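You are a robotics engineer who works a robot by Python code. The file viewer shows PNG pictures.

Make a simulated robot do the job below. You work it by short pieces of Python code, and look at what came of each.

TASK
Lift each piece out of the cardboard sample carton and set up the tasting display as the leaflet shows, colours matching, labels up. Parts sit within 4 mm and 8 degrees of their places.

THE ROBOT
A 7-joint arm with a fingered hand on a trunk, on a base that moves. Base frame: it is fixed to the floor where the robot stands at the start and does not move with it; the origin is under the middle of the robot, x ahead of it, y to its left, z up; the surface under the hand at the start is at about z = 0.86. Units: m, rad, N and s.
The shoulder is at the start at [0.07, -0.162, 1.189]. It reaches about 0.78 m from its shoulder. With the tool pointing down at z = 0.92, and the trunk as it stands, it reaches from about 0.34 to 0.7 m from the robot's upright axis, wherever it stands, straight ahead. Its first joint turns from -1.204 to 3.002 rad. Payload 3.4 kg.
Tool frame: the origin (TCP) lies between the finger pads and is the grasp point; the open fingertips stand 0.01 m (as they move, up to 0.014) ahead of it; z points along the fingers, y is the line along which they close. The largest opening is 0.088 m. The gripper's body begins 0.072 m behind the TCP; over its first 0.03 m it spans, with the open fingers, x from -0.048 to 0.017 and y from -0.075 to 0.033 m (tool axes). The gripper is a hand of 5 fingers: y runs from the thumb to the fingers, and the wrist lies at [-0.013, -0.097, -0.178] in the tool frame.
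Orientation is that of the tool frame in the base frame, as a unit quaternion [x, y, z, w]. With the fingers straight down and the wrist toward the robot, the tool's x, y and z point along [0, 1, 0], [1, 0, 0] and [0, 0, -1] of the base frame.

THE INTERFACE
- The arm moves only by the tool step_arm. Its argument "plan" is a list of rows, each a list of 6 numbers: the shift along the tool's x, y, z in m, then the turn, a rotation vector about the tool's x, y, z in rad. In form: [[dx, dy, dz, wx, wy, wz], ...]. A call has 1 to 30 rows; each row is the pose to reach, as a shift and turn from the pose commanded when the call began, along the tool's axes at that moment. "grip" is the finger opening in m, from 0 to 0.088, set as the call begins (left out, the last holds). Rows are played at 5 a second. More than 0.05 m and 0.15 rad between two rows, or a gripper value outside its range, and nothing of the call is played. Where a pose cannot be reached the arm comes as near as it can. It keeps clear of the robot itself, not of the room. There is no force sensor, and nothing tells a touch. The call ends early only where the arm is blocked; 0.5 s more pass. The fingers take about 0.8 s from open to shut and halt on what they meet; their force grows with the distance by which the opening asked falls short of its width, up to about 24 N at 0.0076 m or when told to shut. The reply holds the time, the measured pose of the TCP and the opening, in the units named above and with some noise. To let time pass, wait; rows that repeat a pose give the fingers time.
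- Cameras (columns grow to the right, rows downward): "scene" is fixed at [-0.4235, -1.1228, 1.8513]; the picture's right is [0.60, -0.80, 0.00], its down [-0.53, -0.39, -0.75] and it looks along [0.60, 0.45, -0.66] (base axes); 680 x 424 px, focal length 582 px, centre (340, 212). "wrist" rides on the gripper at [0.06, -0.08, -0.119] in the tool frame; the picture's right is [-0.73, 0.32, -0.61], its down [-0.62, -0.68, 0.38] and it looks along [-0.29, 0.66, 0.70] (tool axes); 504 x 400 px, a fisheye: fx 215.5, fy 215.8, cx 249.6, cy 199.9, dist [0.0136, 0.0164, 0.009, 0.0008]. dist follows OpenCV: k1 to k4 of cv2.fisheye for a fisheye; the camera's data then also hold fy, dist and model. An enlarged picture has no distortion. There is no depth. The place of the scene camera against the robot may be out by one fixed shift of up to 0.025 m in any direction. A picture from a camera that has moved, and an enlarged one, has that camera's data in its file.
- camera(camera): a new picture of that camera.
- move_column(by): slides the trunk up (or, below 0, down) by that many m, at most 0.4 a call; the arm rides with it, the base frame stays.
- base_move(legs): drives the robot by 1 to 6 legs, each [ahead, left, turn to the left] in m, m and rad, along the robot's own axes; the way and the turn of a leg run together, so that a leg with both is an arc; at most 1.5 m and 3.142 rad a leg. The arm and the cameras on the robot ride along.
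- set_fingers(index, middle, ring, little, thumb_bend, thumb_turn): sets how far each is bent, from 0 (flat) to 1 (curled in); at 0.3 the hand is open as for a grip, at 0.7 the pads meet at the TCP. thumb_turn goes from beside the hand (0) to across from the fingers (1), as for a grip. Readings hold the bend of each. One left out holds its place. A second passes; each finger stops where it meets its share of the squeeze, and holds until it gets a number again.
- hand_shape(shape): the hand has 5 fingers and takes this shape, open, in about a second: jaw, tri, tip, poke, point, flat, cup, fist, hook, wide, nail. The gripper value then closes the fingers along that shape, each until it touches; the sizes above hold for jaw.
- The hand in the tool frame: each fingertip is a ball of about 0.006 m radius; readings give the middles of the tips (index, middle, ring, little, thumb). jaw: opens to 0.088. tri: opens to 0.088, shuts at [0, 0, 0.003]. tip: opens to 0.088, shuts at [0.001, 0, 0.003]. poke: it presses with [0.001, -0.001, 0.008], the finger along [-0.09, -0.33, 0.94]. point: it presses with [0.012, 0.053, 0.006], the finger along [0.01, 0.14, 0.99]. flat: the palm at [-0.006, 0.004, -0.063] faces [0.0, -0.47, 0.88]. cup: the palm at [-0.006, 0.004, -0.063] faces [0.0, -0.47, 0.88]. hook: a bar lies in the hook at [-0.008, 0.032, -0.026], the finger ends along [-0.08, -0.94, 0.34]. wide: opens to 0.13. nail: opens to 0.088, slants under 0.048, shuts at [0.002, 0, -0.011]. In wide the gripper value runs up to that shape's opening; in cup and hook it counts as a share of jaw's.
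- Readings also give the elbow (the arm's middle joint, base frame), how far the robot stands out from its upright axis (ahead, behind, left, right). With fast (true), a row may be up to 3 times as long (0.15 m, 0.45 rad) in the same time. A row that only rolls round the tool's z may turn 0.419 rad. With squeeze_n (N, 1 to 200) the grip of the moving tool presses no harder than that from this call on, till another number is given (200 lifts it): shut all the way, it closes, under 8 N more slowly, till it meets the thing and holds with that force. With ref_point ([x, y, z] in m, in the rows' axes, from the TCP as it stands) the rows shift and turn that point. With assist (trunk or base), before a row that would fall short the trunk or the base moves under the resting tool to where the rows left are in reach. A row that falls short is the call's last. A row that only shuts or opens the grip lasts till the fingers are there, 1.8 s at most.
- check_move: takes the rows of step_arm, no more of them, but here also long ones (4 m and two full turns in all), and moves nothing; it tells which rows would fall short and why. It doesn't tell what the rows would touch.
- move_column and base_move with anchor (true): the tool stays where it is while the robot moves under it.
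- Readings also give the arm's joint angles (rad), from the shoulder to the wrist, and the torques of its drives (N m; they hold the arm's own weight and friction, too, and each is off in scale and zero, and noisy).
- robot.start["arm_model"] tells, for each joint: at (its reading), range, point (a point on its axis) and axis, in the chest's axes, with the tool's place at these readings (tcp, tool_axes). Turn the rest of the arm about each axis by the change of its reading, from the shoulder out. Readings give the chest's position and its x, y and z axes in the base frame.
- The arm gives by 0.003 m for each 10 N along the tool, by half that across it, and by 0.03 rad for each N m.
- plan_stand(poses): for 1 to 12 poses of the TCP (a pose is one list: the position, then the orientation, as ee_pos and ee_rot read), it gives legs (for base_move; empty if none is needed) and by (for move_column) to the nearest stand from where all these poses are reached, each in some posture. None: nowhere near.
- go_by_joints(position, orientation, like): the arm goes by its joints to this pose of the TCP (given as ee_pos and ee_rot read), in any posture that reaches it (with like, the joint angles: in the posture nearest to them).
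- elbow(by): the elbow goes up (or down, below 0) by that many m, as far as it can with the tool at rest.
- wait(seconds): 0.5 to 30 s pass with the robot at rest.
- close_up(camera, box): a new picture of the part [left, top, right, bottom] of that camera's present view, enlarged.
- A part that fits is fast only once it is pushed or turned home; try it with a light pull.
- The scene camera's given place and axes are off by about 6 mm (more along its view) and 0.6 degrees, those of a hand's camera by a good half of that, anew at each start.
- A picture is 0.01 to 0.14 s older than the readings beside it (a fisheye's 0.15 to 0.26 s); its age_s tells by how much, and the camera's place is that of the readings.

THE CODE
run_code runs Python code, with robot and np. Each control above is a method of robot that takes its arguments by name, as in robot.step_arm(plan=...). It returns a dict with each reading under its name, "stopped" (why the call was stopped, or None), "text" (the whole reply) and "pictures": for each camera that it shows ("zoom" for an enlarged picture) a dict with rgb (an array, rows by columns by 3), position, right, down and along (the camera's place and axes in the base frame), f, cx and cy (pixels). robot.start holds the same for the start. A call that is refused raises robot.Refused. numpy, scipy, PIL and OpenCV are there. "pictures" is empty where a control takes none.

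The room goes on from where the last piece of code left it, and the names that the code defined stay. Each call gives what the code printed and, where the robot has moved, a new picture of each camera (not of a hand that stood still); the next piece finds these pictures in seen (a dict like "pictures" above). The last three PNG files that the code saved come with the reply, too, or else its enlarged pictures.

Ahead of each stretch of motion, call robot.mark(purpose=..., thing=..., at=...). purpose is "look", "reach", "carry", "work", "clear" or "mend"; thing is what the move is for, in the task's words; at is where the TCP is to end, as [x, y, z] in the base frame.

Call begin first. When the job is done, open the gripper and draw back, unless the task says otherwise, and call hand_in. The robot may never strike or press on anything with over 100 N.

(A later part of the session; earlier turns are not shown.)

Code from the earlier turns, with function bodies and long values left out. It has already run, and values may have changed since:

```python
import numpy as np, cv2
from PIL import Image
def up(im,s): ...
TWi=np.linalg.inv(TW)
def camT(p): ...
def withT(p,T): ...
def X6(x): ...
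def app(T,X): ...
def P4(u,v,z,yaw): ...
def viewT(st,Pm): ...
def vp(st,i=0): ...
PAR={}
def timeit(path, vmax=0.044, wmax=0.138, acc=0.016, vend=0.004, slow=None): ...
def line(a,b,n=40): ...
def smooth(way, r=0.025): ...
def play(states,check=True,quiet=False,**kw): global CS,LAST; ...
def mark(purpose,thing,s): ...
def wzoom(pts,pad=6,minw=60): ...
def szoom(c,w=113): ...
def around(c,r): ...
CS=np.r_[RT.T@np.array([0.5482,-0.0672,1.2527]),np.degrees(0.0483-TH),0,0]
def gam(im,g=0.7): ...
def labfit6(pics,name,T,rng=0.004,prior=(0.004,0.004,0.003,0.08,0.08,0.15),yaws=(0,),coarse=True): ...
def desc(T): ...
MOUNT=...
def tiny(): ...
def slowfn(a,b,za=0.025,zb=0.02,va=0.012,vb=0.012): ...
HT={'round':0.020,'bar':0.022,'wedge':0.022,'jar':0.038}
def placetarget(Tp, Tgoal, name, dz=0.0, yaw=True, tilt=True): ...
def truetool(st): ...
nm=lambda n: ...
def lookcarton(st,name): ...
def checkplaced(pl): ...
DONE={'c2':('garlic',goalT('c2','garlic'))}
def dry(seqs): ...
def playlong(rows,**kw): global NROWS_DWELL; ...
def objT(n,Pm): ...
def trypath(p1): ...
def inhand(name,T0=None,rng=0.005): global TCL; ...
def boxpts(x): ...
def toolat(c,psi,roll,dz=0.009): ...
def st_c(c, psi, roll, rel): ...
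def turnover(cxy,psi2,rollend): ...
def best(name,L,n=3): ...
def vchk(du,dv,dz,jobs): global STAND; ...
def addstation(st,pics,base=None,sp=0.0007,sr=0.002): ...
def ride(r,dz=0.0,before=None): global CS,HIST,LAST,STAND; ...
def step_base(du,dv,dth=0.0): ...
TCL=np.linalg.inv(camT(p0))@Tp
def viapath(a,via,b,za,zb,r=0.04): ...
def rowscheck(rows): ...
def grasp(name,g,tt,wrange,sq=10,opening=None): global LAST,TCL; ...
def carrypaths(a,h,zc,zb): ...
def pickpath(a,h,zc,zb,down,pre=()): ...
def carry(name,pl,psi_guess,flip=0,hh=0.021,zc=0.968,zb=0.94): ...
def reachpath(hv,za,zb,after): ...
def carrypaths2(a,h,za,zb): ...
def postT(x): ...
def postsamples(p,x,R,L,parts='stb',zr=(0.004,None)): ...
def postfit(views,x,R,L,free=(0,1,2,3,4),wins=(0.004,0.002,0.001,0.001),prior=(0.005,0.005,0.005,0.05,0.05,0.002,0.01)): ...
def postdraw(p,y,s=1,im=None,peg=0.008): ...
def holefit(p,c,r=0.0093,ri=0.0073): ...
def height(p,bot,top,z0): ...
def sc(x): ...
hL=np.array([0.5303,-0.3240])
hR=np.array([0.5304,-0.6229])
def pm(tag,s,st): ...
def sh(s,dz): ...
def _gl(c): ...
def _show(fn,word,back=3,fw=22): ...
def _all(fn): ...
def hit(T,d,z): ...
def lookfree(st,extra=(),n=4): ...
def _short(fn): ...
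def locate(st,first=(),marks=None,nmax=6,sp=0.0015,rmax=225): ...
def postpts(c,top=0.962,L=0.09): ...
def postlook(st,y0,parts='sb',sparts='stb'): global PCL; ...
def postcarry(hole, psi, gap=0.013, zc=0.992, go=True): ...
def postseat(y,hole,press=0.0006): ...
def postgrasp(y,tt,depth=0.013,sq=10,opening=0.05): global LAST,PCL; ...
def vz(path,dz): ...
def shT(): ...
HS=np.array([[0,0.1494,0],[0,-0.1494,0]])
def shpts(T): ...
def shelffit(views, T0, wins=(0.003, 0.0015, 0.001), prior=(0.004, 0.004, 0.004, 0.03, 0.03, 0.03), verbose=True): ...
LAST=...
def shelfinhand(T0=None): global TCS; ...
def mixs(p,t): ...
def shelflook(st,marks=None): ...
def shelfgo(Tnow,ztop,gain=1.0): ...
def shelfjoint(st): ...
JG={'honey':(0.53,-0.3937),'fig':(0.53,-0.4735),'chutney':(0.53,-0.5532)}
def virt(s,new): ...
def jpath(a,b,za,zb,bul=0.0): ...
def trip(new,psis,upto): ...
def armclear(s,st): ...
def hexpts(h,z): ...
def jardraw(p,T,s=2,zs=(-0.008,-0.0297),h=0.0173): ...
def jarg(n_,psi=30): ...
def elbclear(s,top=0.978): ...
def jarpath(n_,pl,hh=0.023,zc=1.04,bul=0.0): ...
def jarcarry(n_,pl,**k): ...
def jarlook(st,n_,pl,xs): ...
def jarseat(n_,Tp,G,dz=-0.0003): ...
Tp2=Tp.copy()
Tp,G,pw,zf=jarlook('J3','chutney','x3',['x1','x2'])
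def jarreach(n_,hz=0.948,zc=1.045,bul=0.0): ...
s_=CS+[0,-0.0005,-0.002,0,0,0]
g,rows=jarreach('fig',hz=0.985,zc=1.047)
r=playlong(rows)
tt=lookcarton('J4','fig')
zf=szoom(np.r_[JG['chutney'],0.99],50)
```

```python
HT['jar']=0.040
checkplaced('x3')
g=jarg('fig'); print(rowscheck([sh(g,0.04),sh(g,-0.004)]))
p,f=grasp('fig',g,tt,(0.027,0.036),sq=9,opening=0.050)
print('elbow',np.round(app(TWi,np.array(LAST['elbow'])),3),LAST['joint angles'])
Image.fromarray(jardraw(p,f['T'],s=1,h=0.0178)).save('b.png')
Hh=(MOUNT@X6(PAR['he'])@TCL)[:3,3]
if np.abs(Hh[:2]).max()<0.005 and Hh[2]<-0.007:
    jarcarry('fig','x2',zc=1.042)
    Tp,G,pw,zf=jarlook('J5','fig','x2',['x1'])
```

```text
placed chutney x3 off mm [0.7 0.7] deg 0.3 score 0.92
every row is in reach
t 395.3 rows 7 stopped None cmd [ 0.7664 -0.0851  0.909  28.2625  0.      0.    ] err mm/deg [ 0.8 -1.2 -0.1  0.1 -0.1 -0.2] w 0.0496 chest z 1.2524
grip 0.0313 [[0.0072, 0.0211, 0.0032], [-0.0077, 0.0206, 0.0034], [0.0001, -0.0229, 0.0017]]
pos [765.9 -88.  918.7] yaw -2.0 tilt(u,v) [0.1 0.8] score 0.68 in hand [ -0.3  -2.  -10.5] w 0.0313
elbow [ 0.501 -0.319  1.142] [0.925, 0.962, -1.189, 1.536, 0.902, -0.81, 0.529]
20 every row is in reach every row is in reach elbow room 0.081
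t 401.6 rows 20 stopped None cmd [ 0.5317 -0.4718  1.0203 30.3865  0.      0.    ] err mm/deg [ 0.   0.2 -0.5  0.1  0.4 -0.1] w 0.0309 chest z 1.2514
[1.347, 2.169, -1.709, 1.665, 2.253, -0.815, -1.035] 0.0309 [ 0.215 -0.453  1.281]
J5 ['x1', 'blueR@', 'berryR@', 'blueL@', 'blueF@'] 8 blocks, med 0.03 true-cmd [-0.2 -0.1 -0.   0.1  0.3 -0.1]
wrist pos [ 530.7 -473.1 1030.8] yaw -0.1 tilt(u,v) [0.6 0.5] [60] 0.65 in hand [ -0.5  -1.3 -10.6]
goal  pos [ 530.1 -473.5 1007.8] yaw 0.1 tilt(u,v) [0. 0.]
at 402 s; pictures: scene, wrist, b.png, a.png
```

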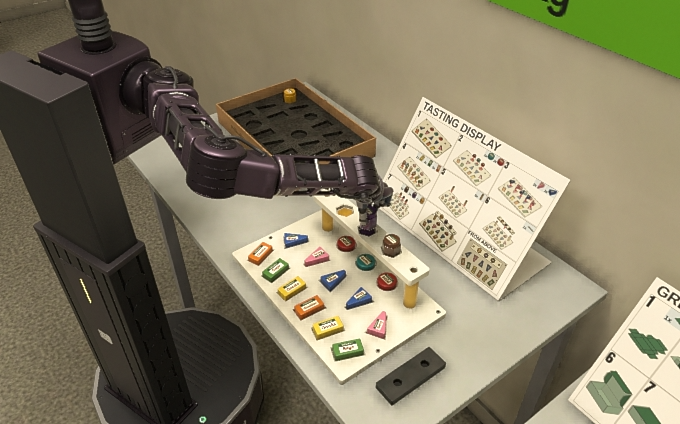

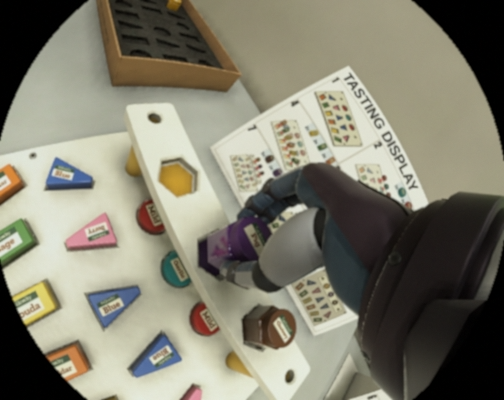

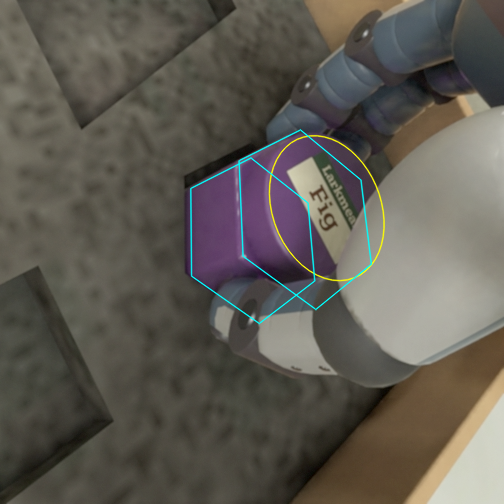

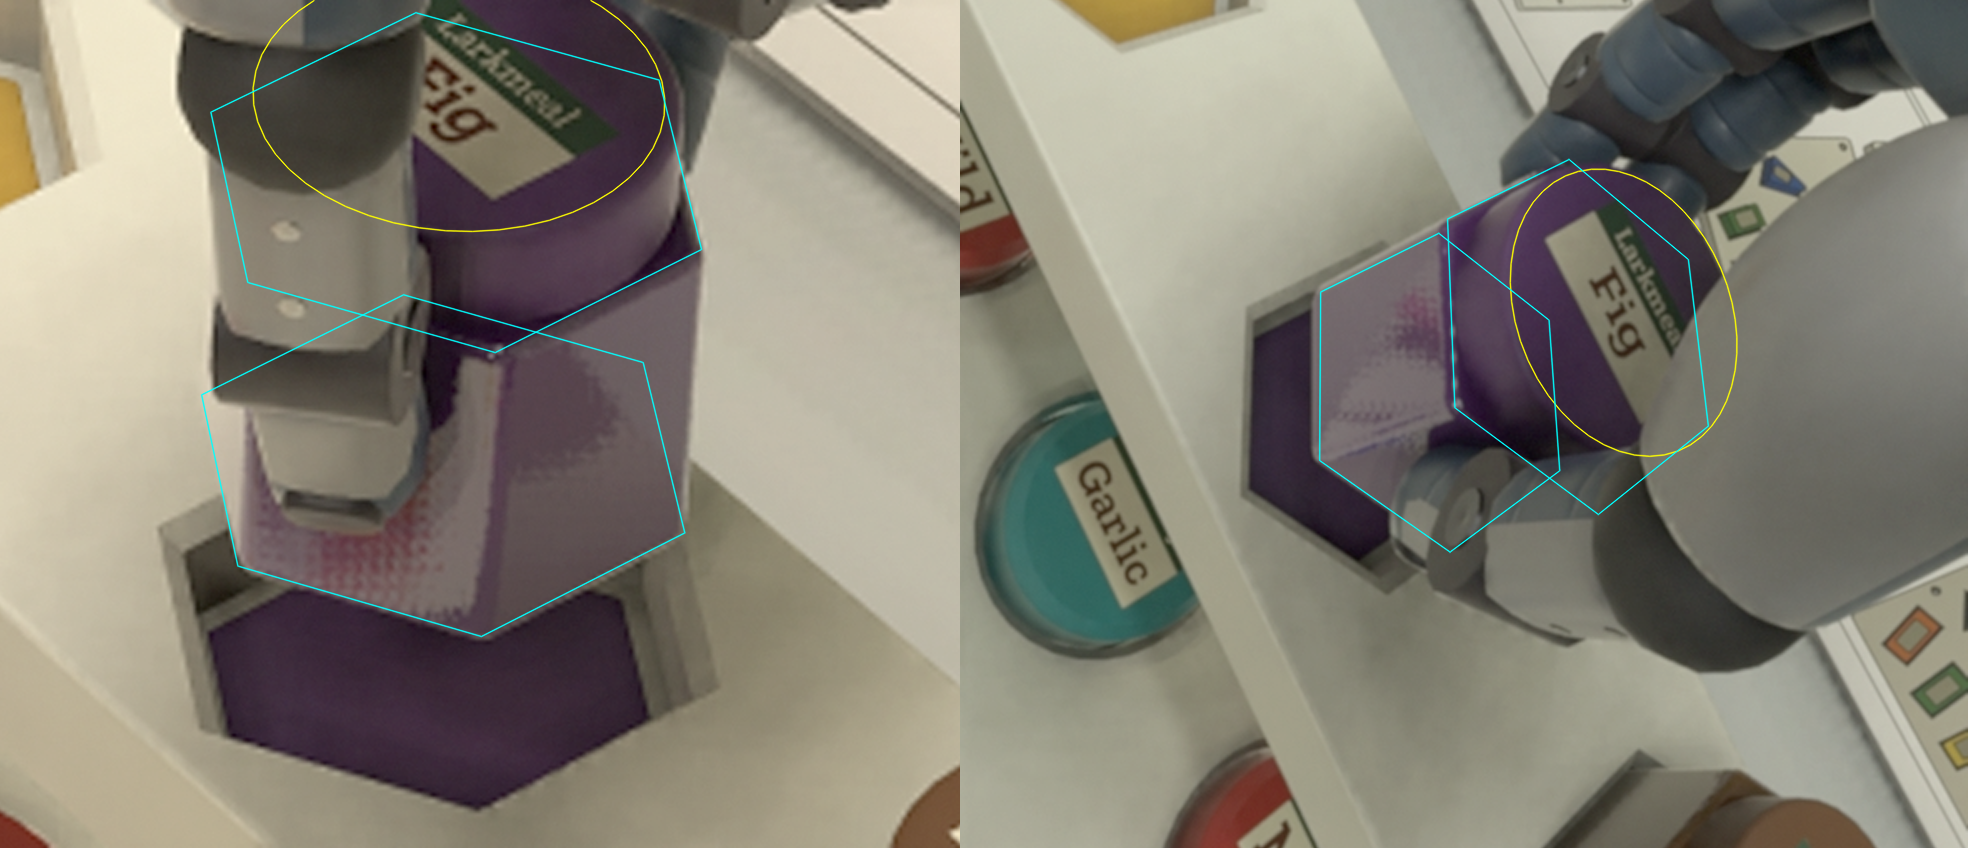

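```python
Tp2=Tp.copy(); Tp2[:3,3]+=[0.0002,-0.0002,0]
r=jarseat('fig',Tp2,G,dz=-0.0004)
Tp,G,pw,zf=jarlook('J6','fig','x2',['x1'])
e_=(Tp[:3,3]-G[:3,3]); print(np.round(e_*1000,1))
if abs(e_[2])<0.0017 and np.abs(e_[:2]).max()<0.0025:
    DONE['x2']=('fig',G)
    g,rows=jarreach('honey',hz=0.948,zc=1.047)
    mark('clear',nm('fig'),sh(CS,0.05)); play([CS],grip=0.054)
    mark('reach',nm('honey'),g); r=playlong(rows); print(r['joint angles'],'elbow',np.round(app(TWi,np.array(r['elbow'])),3))
    checkplaced('x2'); checkplaced('x3')
    tt=lookcarton('J7','honey'); T_=objT('honey',PAR); print(desc(T_))
    zw=withT(wzoom(around(T_[:3,3]+[0.025,0.02,0],0.06)),viewT('J7',PAR)); im=jardraw(zw,T_,s=1,zs=(-0.0085,-0.03),h=0.0178)
    Image.fromarray(im).save('b.png')
```

```text
shift [ -0.7  -0.1 -23.4   0.2   0.1  -0.7]
7 every row is in reach
t 403.1 rows 7 stopped None cmd [ 0.531  -0.4719  0.9969 30.6168  0.0982 -0.7316] err mm/deg [ 1.2 -0.7  0.  -0.3  0.1 -0. ] w 0.0313 chest z 1.2515
J6 ['x1', 'blueR@', 'berryR@', 'blueL@', 'blueF@'] 8 blocks, med 0.02 true-cmd [ 1.3  0.2 -0.1 -0.2 -0.  -0. ]
wrist pos [ 531.3 -472.9 1007.4] yaw 0.0 tilt(u,v) [-0.4  0.7] [59] 0.65 in hand [ -0.4  -1.3 -10.6]
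goal  pos [ 530.1 -473.5 1007.8] yaw 0.1 tilt(u,v) [0. 0.]
[ 1.2  0.7 -0.4]
25 every row is in reach every row is in reach elbow room [0.169, 0.19, 0.23, 0.298, 0.307, 0.308] 0.315
[[0.531, -0.472, 1.006], [0.531, -0.472, 1.019], [0.532, -0.47, 1.043], [0.542, -0.44, 1.054], [0.557, -0.398, 1.052], [0.572, -0.356, 1.05]]
t 404.4 rows 1 stopped None cmd [ 0.531  -0.4719  0.9969 30.6168  0.0982 -0.7316] err mm/deg [ 0.5  1.2 -0.9 -0.3  0.1 -0. ] w 0.054 chest z 1.2514
t 410.2 rows 25 stopped None cmd [ 0.7769  0.2236  0.948  28.5848  0.      0.    ] err mm/deg [-1.  -0.   1.1  0.1 -0.2  0. ] w 0.0537 chest z 1.2506
[1.272, 0.072, -1.414, 0.803, 0.85, -0.934, 0.719] elbow [ 0.545 -0.046  1.167]
placed fig x2 off mm [0.9 0.2] deg 0.6 score 0.90
placed chutney x3 off mm [0.7 0.8] deg 0.3 score 0.92
J7 1 blocks, med 0.03 true-cmd [-0.1  0.1  0.4 -0.  -0.1 -0. ] he [-2.2 -1.6 -2.4 -2.8 -1.9 -4.8]
pos [776.5 222.3 918.4] yaw -1.4 tilt(u,v) [0. 0.]
at 410 s; pictures: scene, wrist, a.png, b.png
```

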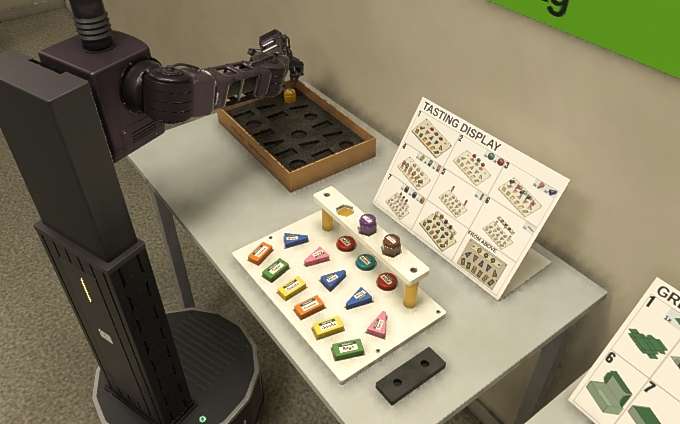

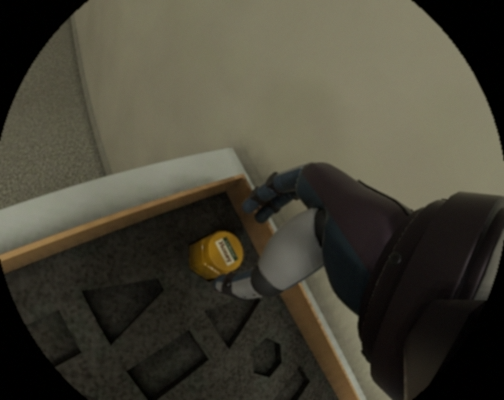

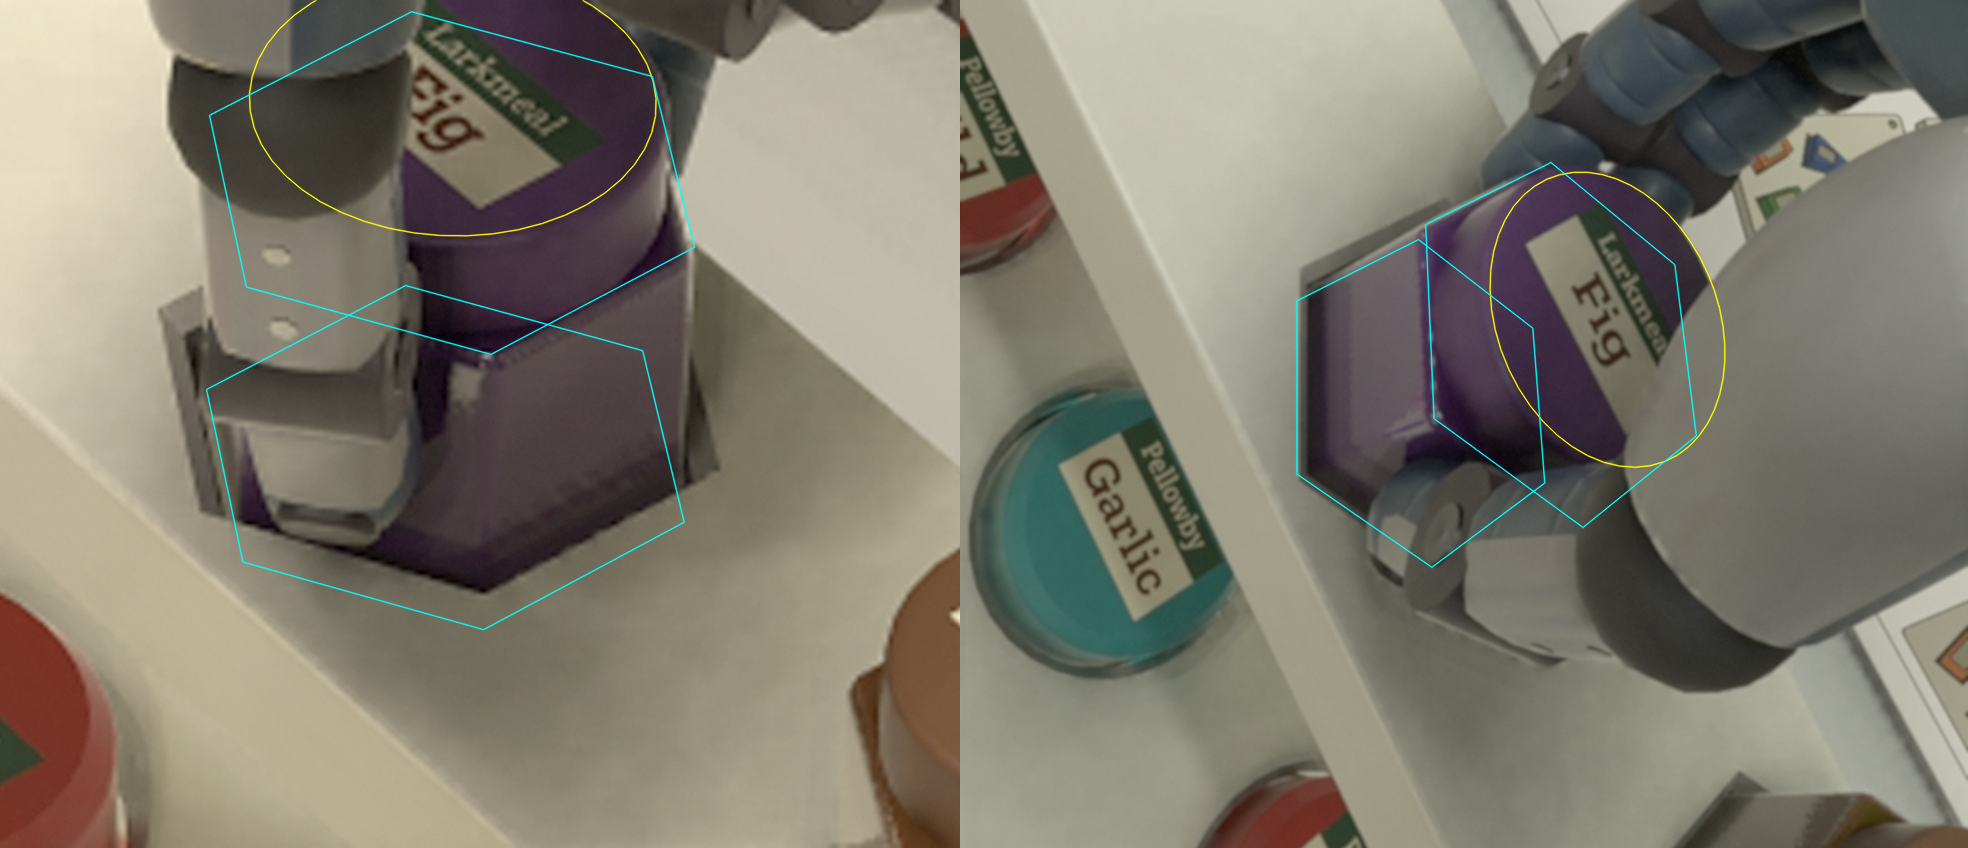

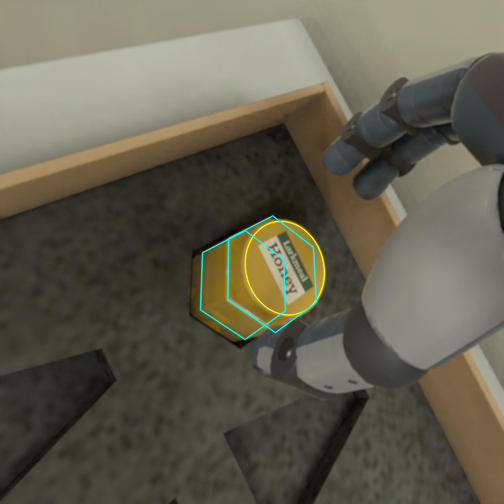

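```python
g=jarg('honey'); print(rowscheck([sh(g,0.02),sh(g,-0.004)]))
p,f=grasp('honey',g,tt,(0.027,0.036),sq=9,opening=0.048)
print('elbow',np.round(app(TWi,np.array(LAST['elbow'])),3),LAST['joint angles'])
Image.fromarray(jardraw(p,f['T'],s=1,h=0.0178)).save('b.png')
Hh=(MOUNT@X6(PAR['he'])@TCL)[:3,3]
if np.abs(Hh[:2]).max()<0.005 and Hh[2]<-0.007:
    jarcarry('honey','x1',zc=1.042)
    Tp,G,pw,zf=jarlook('J8','honey','x1',[])
```

```text
every row is in reach
t 411.8 rows 5 stopped None cmd [ 0.777   0.2236  0.9085 28.5914  0.      0.    ] err mm/deg [-1.9 -2.4  0.3  0.1 -0.2  0. ] w 0.048 chest z 1.2506
grip 0.0319 [[0.0068, 0.0212, 0.0035], [-0.0083, 0.0211, 0.0032], [-0.0006, -0.0235, 0.0021]]
pos [776.7 222.8 918.7] yaw -2.5 tilt(u,v) [0.4 1. ] score 0.69 in hand [ 0.2 -0.3 -9.7] w 0.0319
elbow [ 0.534 -0.035  1.145] [1.208, 0.023, -1.412, 0.675, 0.831, -0.834, 0.679]
25 every row is in reach every row is in reach elbow room 0.162
t 419.2 rows 25 stopped None cmd [ 0.5306 -0.3933  1.0211 31.3737  0.      0.    ] err mm/deg [ 0.3 -2.2 -1.5  0.1 -0.1 -0.2] w 0.0303 chest z 1.252
[1.382, 2.211, -1.709, 1.984, 1.967, -0.7, -0.682] 0.0303 [ 0.203 -0.453  1.276]
J8 ['berryR@', 'blueF@', 'blueR@'] 3 blocks, med 0.02 true-cmd [-0.5 -2.4 -1.2  0.1 -0.  -0.3]
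wrist pos [ 522.7 -394.5 1031.9] yaw 7.5 tilt(u,v) [-18.  -14.5] [57] 0.44 in hand [  4.9  -5.6 -12.1]
goal  pos [ 530.  -393.8 1007.8] yaw 0.1 tilt(u,v) [0. 0.]
at 419 s; pictures: scene, wrist, b.png, a.png
```

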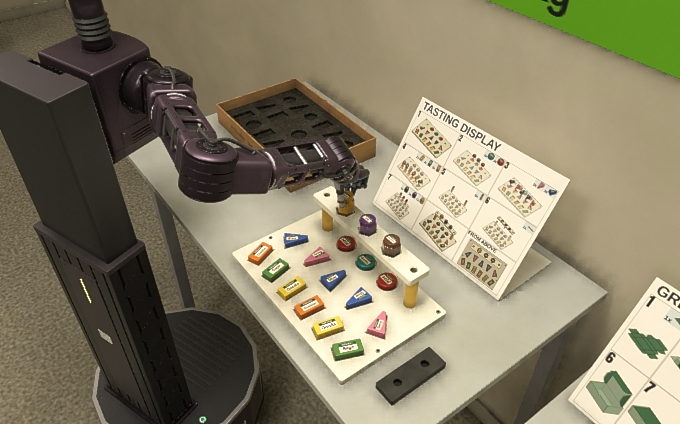

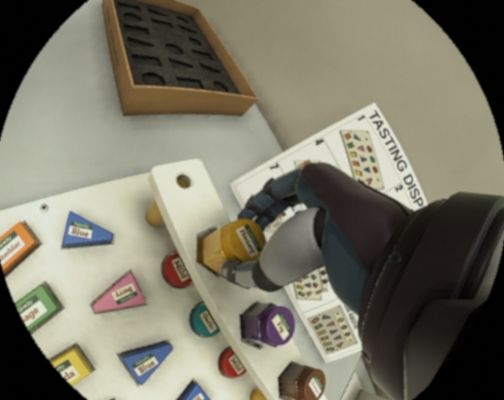

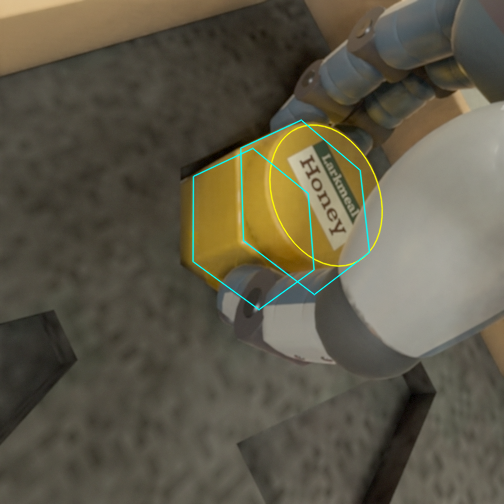

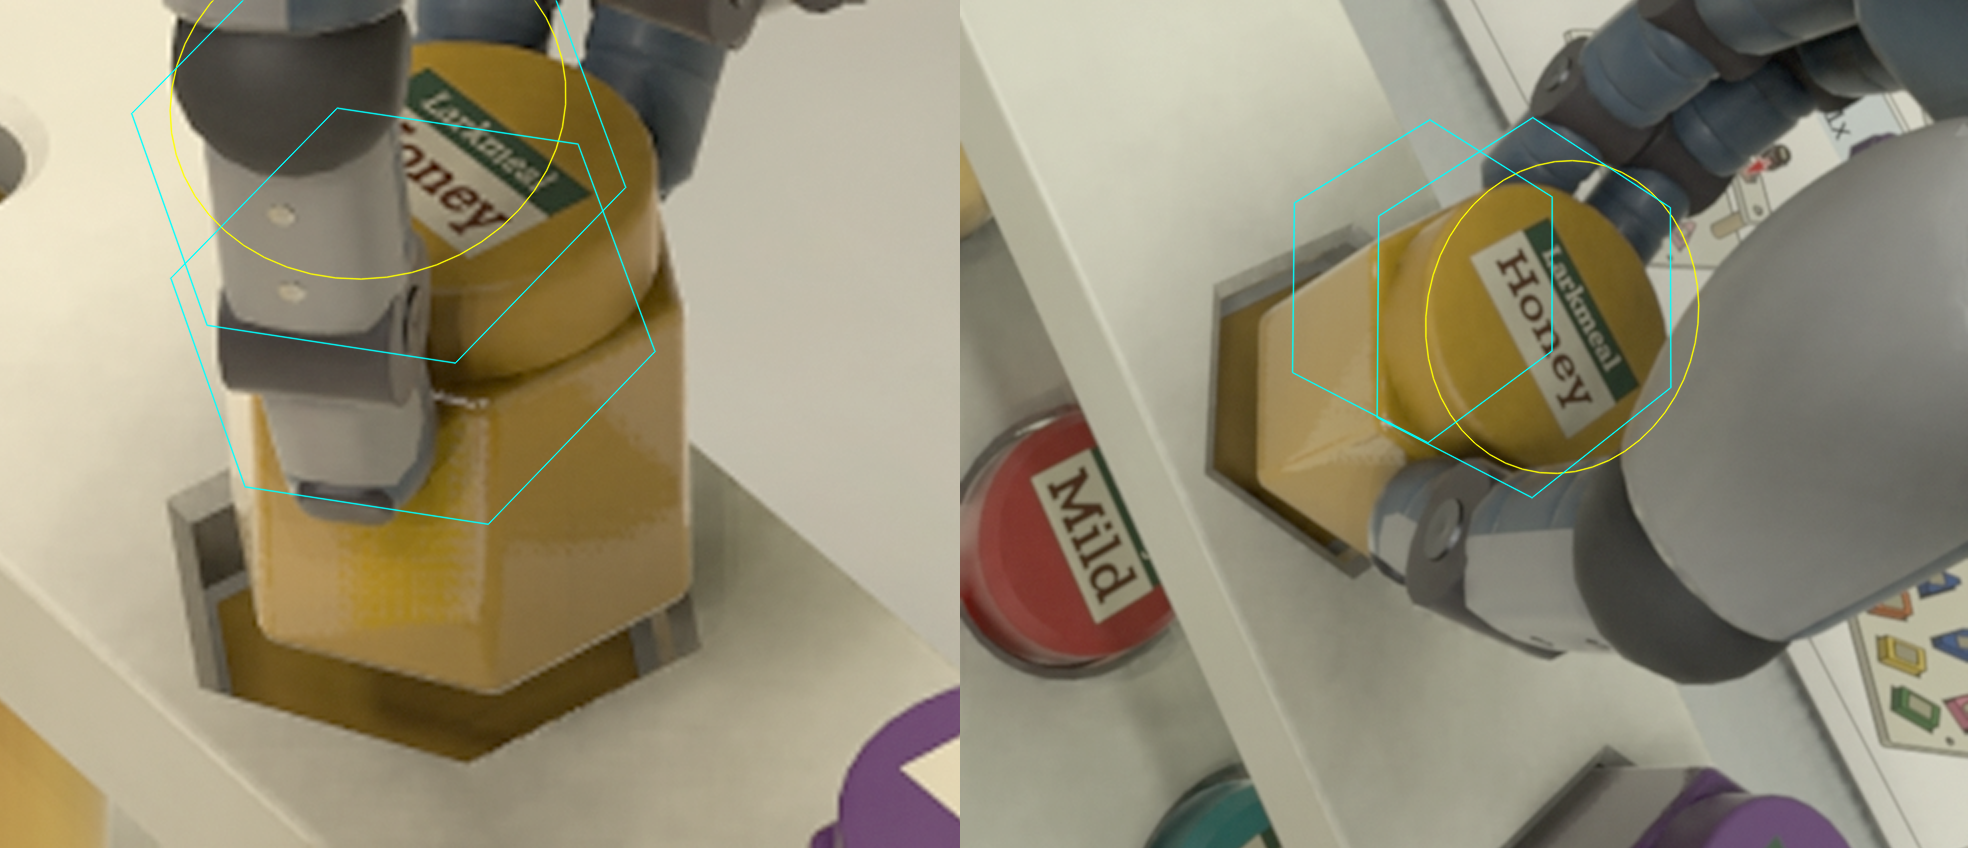

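```python
cands=[]
for dz_ in (-0.003,-0.005,-0.007):
    for tu in (0,0.04):
        T0=camT(pw)@TCL; T0[2,3]+=dz_; T0=T0@X6(np.array([0,0,0,0,tu,0]))
        try:
            f=labfit6([pw,zf],'honey',T0,0.003,yaws=(-2,0,2)); cands.append(f); print(dz_,tu,desc(f['T']),f['n'],'%.2f %.2f'%(f['score'],f['med']))
        except Exception as e_: print(dz_,tu,'fail',e_)
        try:
            f=labfit6([pw],'honey',T0,0.003,yaws=(-2,0,2)); print('   wrist only',desc(f['T']),f['n'],'%.2f %.2f'%(f['score'],f['med']))
        except Exception as e_: print(dz_,tu,'fail',e_)
f=max(cands,key=lambda f:f['score']-f['med']); Tp=f['T']; print('in hand',np.round((np.linalg.inv(truetool('J8'))@Tp)[:3,3]*1000,1),'bottom',np.round(app(Tp,np.array([0,0,-0.04])),4))
Image.fromarray(np.hstack([jardraw(zf,Tp,zs=(-0.0085,-0.039),h=0.0178)[:,200:1160],jardraw(pw,Tp,zs=(-0.0085,-0.039),h=0.0178)[80:928]])).save('a.png')
```

```text
-0.003 0 pos [ 528.1 -395.2 1024.5] yaw -4.3 tilt(u,v) [-8.1 11.9] [66, 58] 0.57 0.49
   wrist only pos [ 528.9 -395.4 1022.5] yaw 0.9 tilt(u,v) [-0.4  2.1] [102] 0.57 0.09
-0.003 0.04 pos [ 528.1 -395.2 1024.4] yaw -4.4 tilt(u,v) [-8.1 12.1] [65, 57] 0.53 0.45
   wrist only pos [ 528.9 -395.4 1022.6] yaw 0.9 tilt(u,v) [-0.4  2.1] [102] 0.53 0.09
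-0.005 0 pos [ 529.  -395.4 1022.4] yaw 0.9 tilt(u,v) [-0.4  2.2] [102] 0.76 0.10
   wrist only pos [ 529.  -395.4 1022.4] yaw 0.9 tilt(u,v) [-0.4  2.2] [102] 0.76 0.10
-0.005 0.04 pos [ 528.8 -395.4 1022.7] yaw 1.0 tilt(u,v) [-0.3  2.1] [102, 16] 0.75 0.10
   wrist only pos [ 529.  -395.4 1022.5] yaw 0.9 tilt(u,v) [-0.4  2.2] [102] 0.75 0.10
-0.007 0 pos [ 528.9 -395.4 1022.6] yaw 0.9 tilt(u,v) [-0.3  2.2] [102, 16] 0.76 0.10
   wrist only pos [ 529.1 -395.5 1022.3] yaw 0.8 tilt(u,v) [-0.5  2.2] [102] 0.76 0.10
-0.007 0.04 pos [ 528.9 -395.4 1022.6] yaw 0.9 tilt(u,v) [-0.3  2.2] [102, 16] 0.74 0.09
   wrist only pos [ 529.1 -395.5 1022.3] yaw 0.8 tilt(u,v) [-0.5  2.2] [102] 0.74 0.11
in hand [ 0.8 -0.8 -2.6] bottom [ 0.5293 -0.397   0.9825]
at 419 s; pictures: a.png
```

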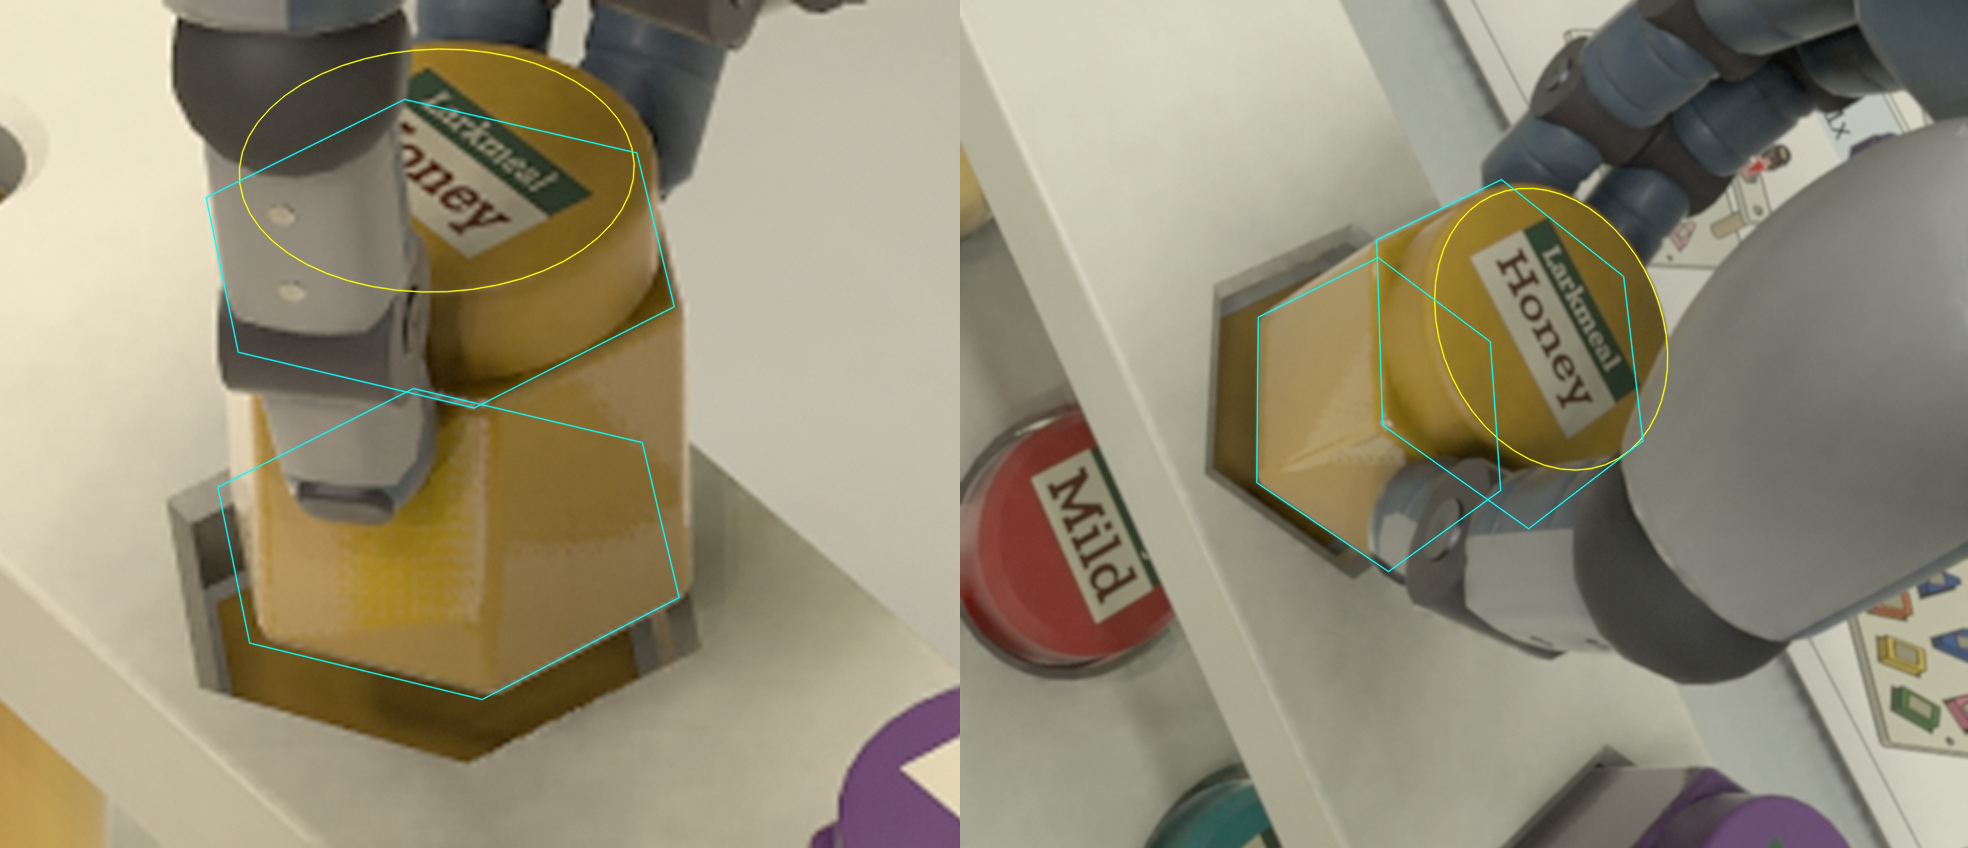

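```python
TCL=np.linalg.inv(camT(pw))@Tp
Tp2=Tp.copy(); Tp2[:3,3]+=[0.0007,-0.0002,0.0003]
tg=placetarget(Tp2,G,'honey',dz=-0.0006); tg[1]-=0.0010; tg[2]-=0.0005; print('shift',np.round(np.r_[(tg-CS)[:3]*1000,(tg-CS)[3:]],1))
m=tg.copy(); m[2]=CS[2]-0.0015
rows=np.array([(CS+m)/2,m]+[m+(tg-m)*t for t in (0.2,0.5,0.82,1,1,1)]); c_=rowscheck(rows); print(c_)
if c_.startswith('every'):
    r=play(rows)
    Tp,G,pw,zf=jarlook('J9','honey','x1',[]); print(np.round((Tp[:3,3]-G[:3,3])*1000,1))
```

```text
shift [  0.3   0.9 -16.   -0.7   2.1  -0.7]
every row is in reach
t 420.8 rows 8 stopped None cmd [ 0.5309 -0.3923  1.0051 30.6432  2.0858 -0.7486] err mm/deg [ 1.2 -1.7 -1.   0.3 -0.2  0. ] w 0.0307 chest z 1.252
J9 ['berryR@', 'blueF@', 'blueR@'] 3 blocks, med 0.02 true-cmd [ 1.4 -1.2 -0.6  0.3  0.  -0.1]
wrist pos [ 531.3 -393.5 1007.1] yaw 0.1 tilt(u,v) [0.1 0.2] [102] 0.76 in hand [ 0.6 -0.8 -2.7]
goal  pos [ 530.  -393.8 1007.8] yaw 0.1 tilt(u,v) [0. 0.]
[ 1.3  0.2 -0.7]
at 421 s; pictures: scene, wrist, a.png
```

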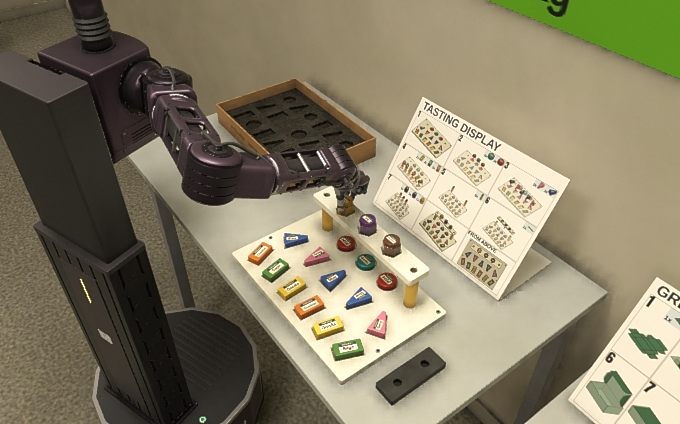

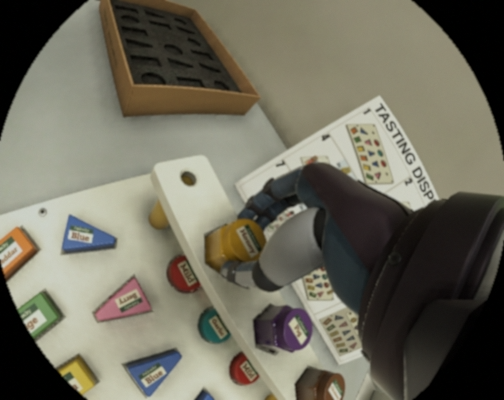

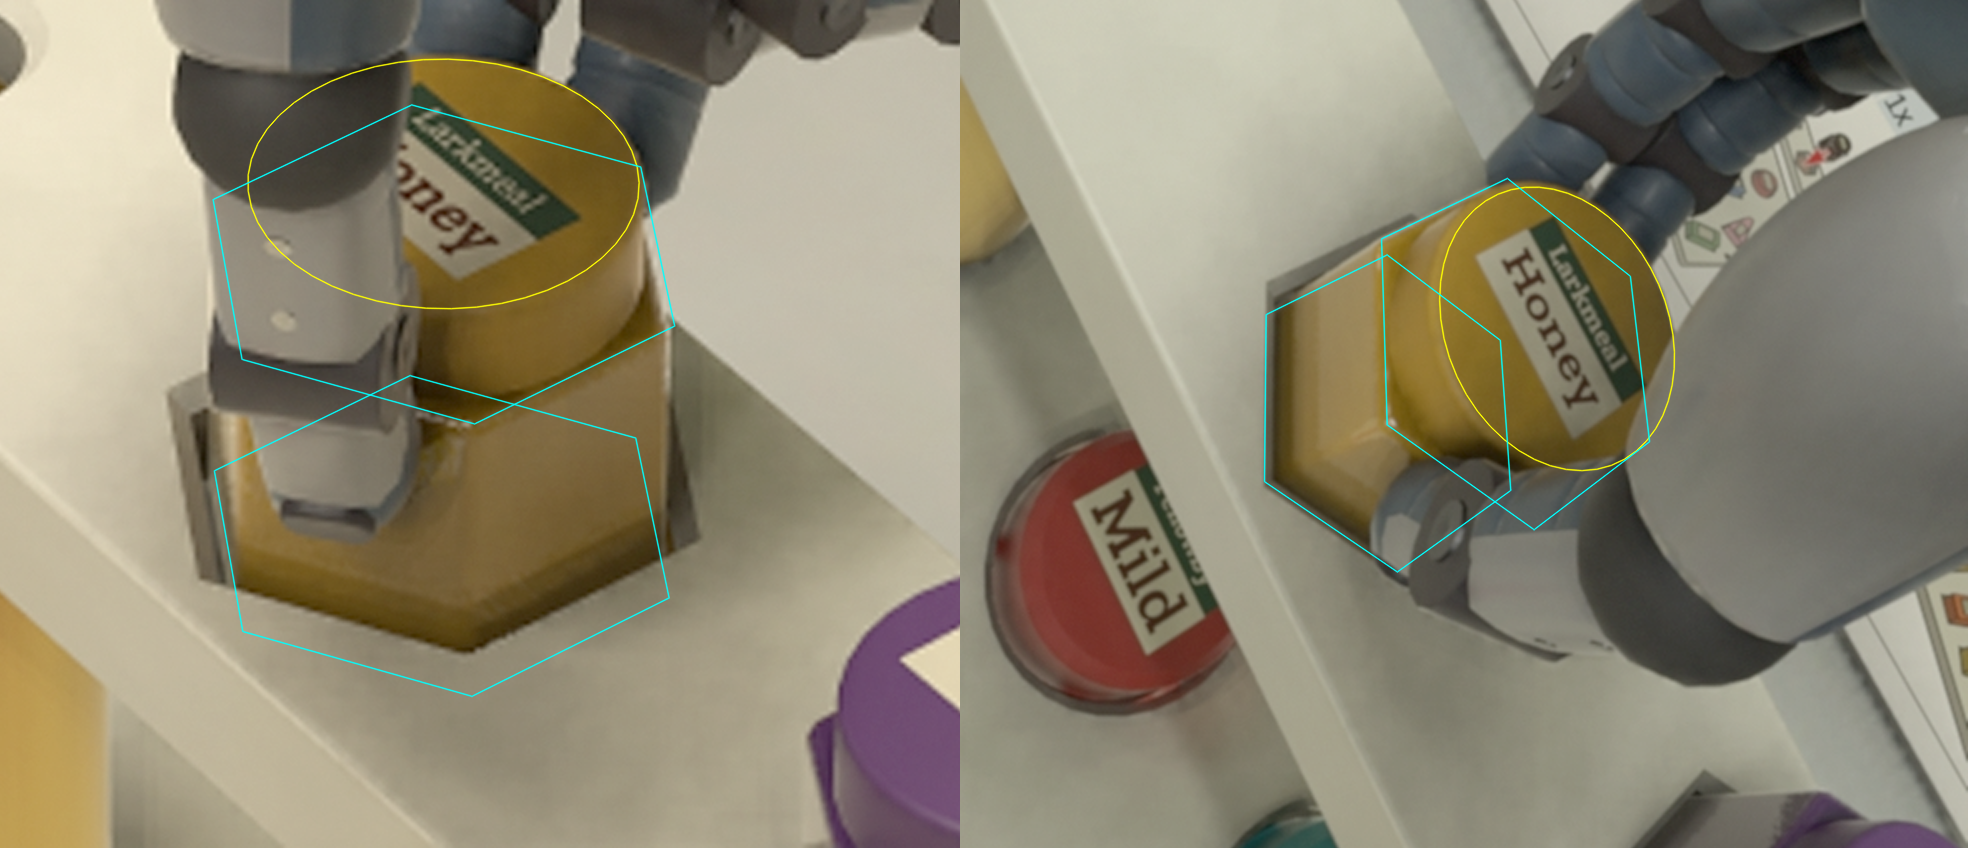

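```python
DONE['x1']=('honey',G)
end=np.r_[0.63,-0.10,1.075,30,0,0]; a1=sh(CS,0.065)
p_=smooth([CS,a1,end],0.025); rows=timeit(p_,vmax=0.044,acc=0.014,vend=0.003,slow=slowfn(p_[0],p_[-1],0.016,0.0,0.012,0.01)); c_=rowscheck(rows); print(len(rows),c_,[elbclear(s,1.008) for s in rows[::2]]); print(np.round(rows[:5,:3],3).tolist())
if c_.startswith('every'):
    mark('clear','the tasting display',end); play([CS],grip=0.075); r=playlong(rows)
    for k_pl in ('x1','x2','x3','c1','c2','c3','w1','w2','w3','w4','w5','b1','b2','b3','b4','b5','b6'):
        try: checkplaced(k_pl)
        except Exception as e_: print(k_pl,'fail',e_)
    za_=szoom(np.array([0.46,-0.47,0.91]),260); Image.fromarray(up(gam(za_['rgb'],0.85),2)).save('a.png')
```

```text
12 every row is in reach [0.188, 0.222, 0.226, 0.211, 0.186, 0.169]
[[0.531, -0.392, 1.014], [0.531, -0.392, 1.027], [0.531, -0.392, 1.051], [0.54, -0.366, 1.071], [0.553, -0.326, 1.071]]
t 422.4 rows 1 stopped None cmd [ 0.5309 -0.3923  1.0051 30.6432  2.0858 -0.7486] err mm/deg [ 1.2 -1.8 -1.3  0.3 -0.2  0. ] w 0.0759 chest z 1.252
t 425.9 rows 12 stopped None cmd [ 0.63  -0.1    1.075 30.     0.     0.   ] err mm/deg [-0.5 -2.1 -1.3 -0.1 -0.  -0.2] w 0.0759 chest z 1.2501
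placed honey x1 off mm [ 0.4 -0.1] deg 0.5 score 0.84
placed fig x2 off mm [0.8 0.2] deg 0.6 score 0.90
placed chutney x3 off mm [0.6 0.8] deg 0.3 score 0.92
placed mildL c1 off mm [0.3 0.2] deg -0.0 score 0.75
placed garlic c2 off mm [-0.5 -0.3] deg 0.5 score 0.84
placed mildR c3 off mm [0.4 0.5] deg -0.0 score 0.74
placed blueF w1 off mm [-0.4 -0.2] deg 0.4 score 0.79
placed berryR w2 off mm [0.6 0.4] deg 0.1 score 0.79
placed blueR w3 off mm [0.3 0.2] deg 0.7 score 0.80
placed blueL w4 off mm [0.9 0.2] deg 1.5 score 0.79
placed berryL w5 off mm [ 0.2 -0.2] deg 1.8 score 0.78
placed chedF b1 off mm [-0.7 -0.5] deg -0.1 score 0.84
placed sageF b2 off mm [-0.5  0.3] deg -0.2 score 0.83
placed goudaF b3 off mm [-0.7 -0.2] deg 0.0 score 0.78
placed chedM b4 off mm [-0.1  0.4] deg 0.5 score 0.85
placed goudaB b5 off mm [0.7 0.8] deg -0.2 score 0.78
placed sageM b6 off mm [0.4 0.1] deg 0.2 score 0.83
at 426 s; pictures: scene, wrist, a.png
```

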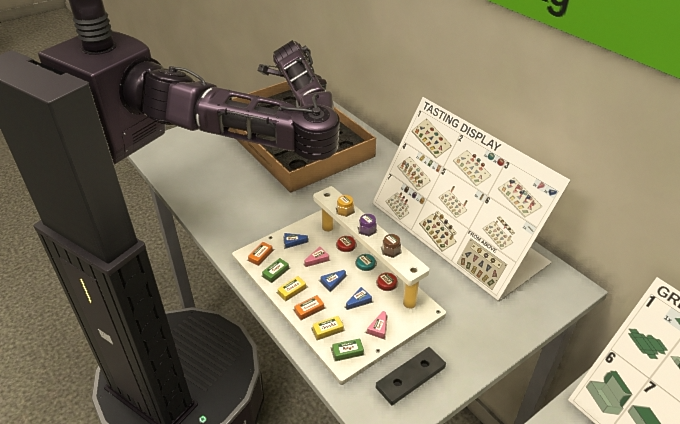

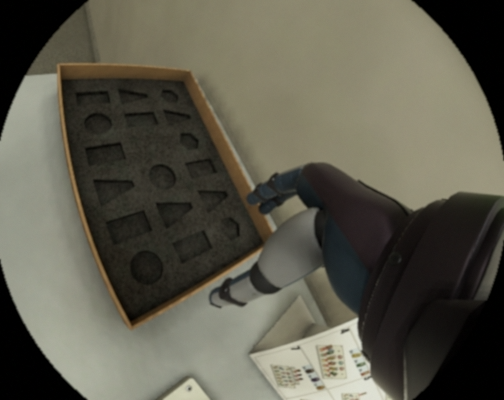

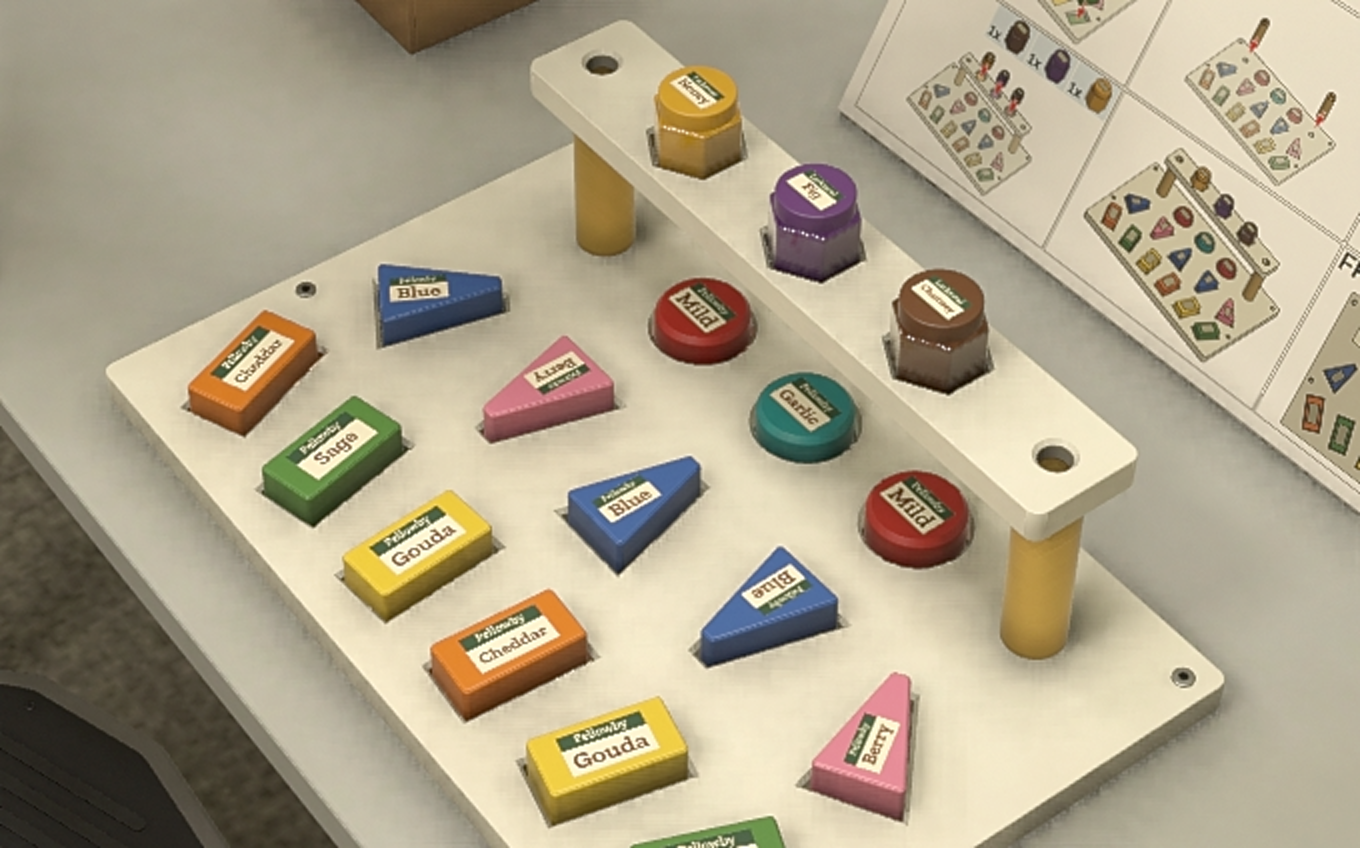

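```python
T0=P4(0.5300,-0.4736,0.9778,0.05); ZS=[szoom(app(T0,np.array([0,v_,0])),58) for v_ in (0.135,-0.135)]
for z_,i in zip(ZS,(0,1)):
    hf=holefit(z_,app(T0,HS[i])); print('shelf hole',np.round(hf[0],4),hf[2])
for P2,nm_ in ((hL,'L'),(hR,'R')):
    zs=szoom(np.r_[P2,0.905],80); fL=postfit([(zs,'sb')],np.r_[P2,0.9618,0,0],0.01375,0.09,free=(0,1)); print('post',nm_,np.round((fL['y'][:2]-P2)*1000,1),fL['n'])
zl=robot.close_up(camera='scene',box=[410,200,523,292])['pictures']['zoom']['rgb']
Image.fromarray(up(gam(zl,0.9),2)).save('a.png')
now=robot.camera(camera='scene')['pictures']['scene']['rgb']; st0=robot.start['pictures']['scene']['rgb']
Image.fromarray(np.vstack([np.hstack([st0,now]),np.hstack([((st0.astype(int)+now)//2).astype(np.uint8),np.clip(3*np.abs(st0.astype(int)-now),0,255).astype(np.uint8)])])).save('b.png')
```

```text
shelf hole [ 0.5298 -0.3243  0.9778] 34
shelf hole [ 0.5303 -0.6233  0.9778] 38
post L [-0.6 -0.5] [56]
post R [-0.4 -0.3] [70]
at 426 s; pictures: a.png, b.png
```

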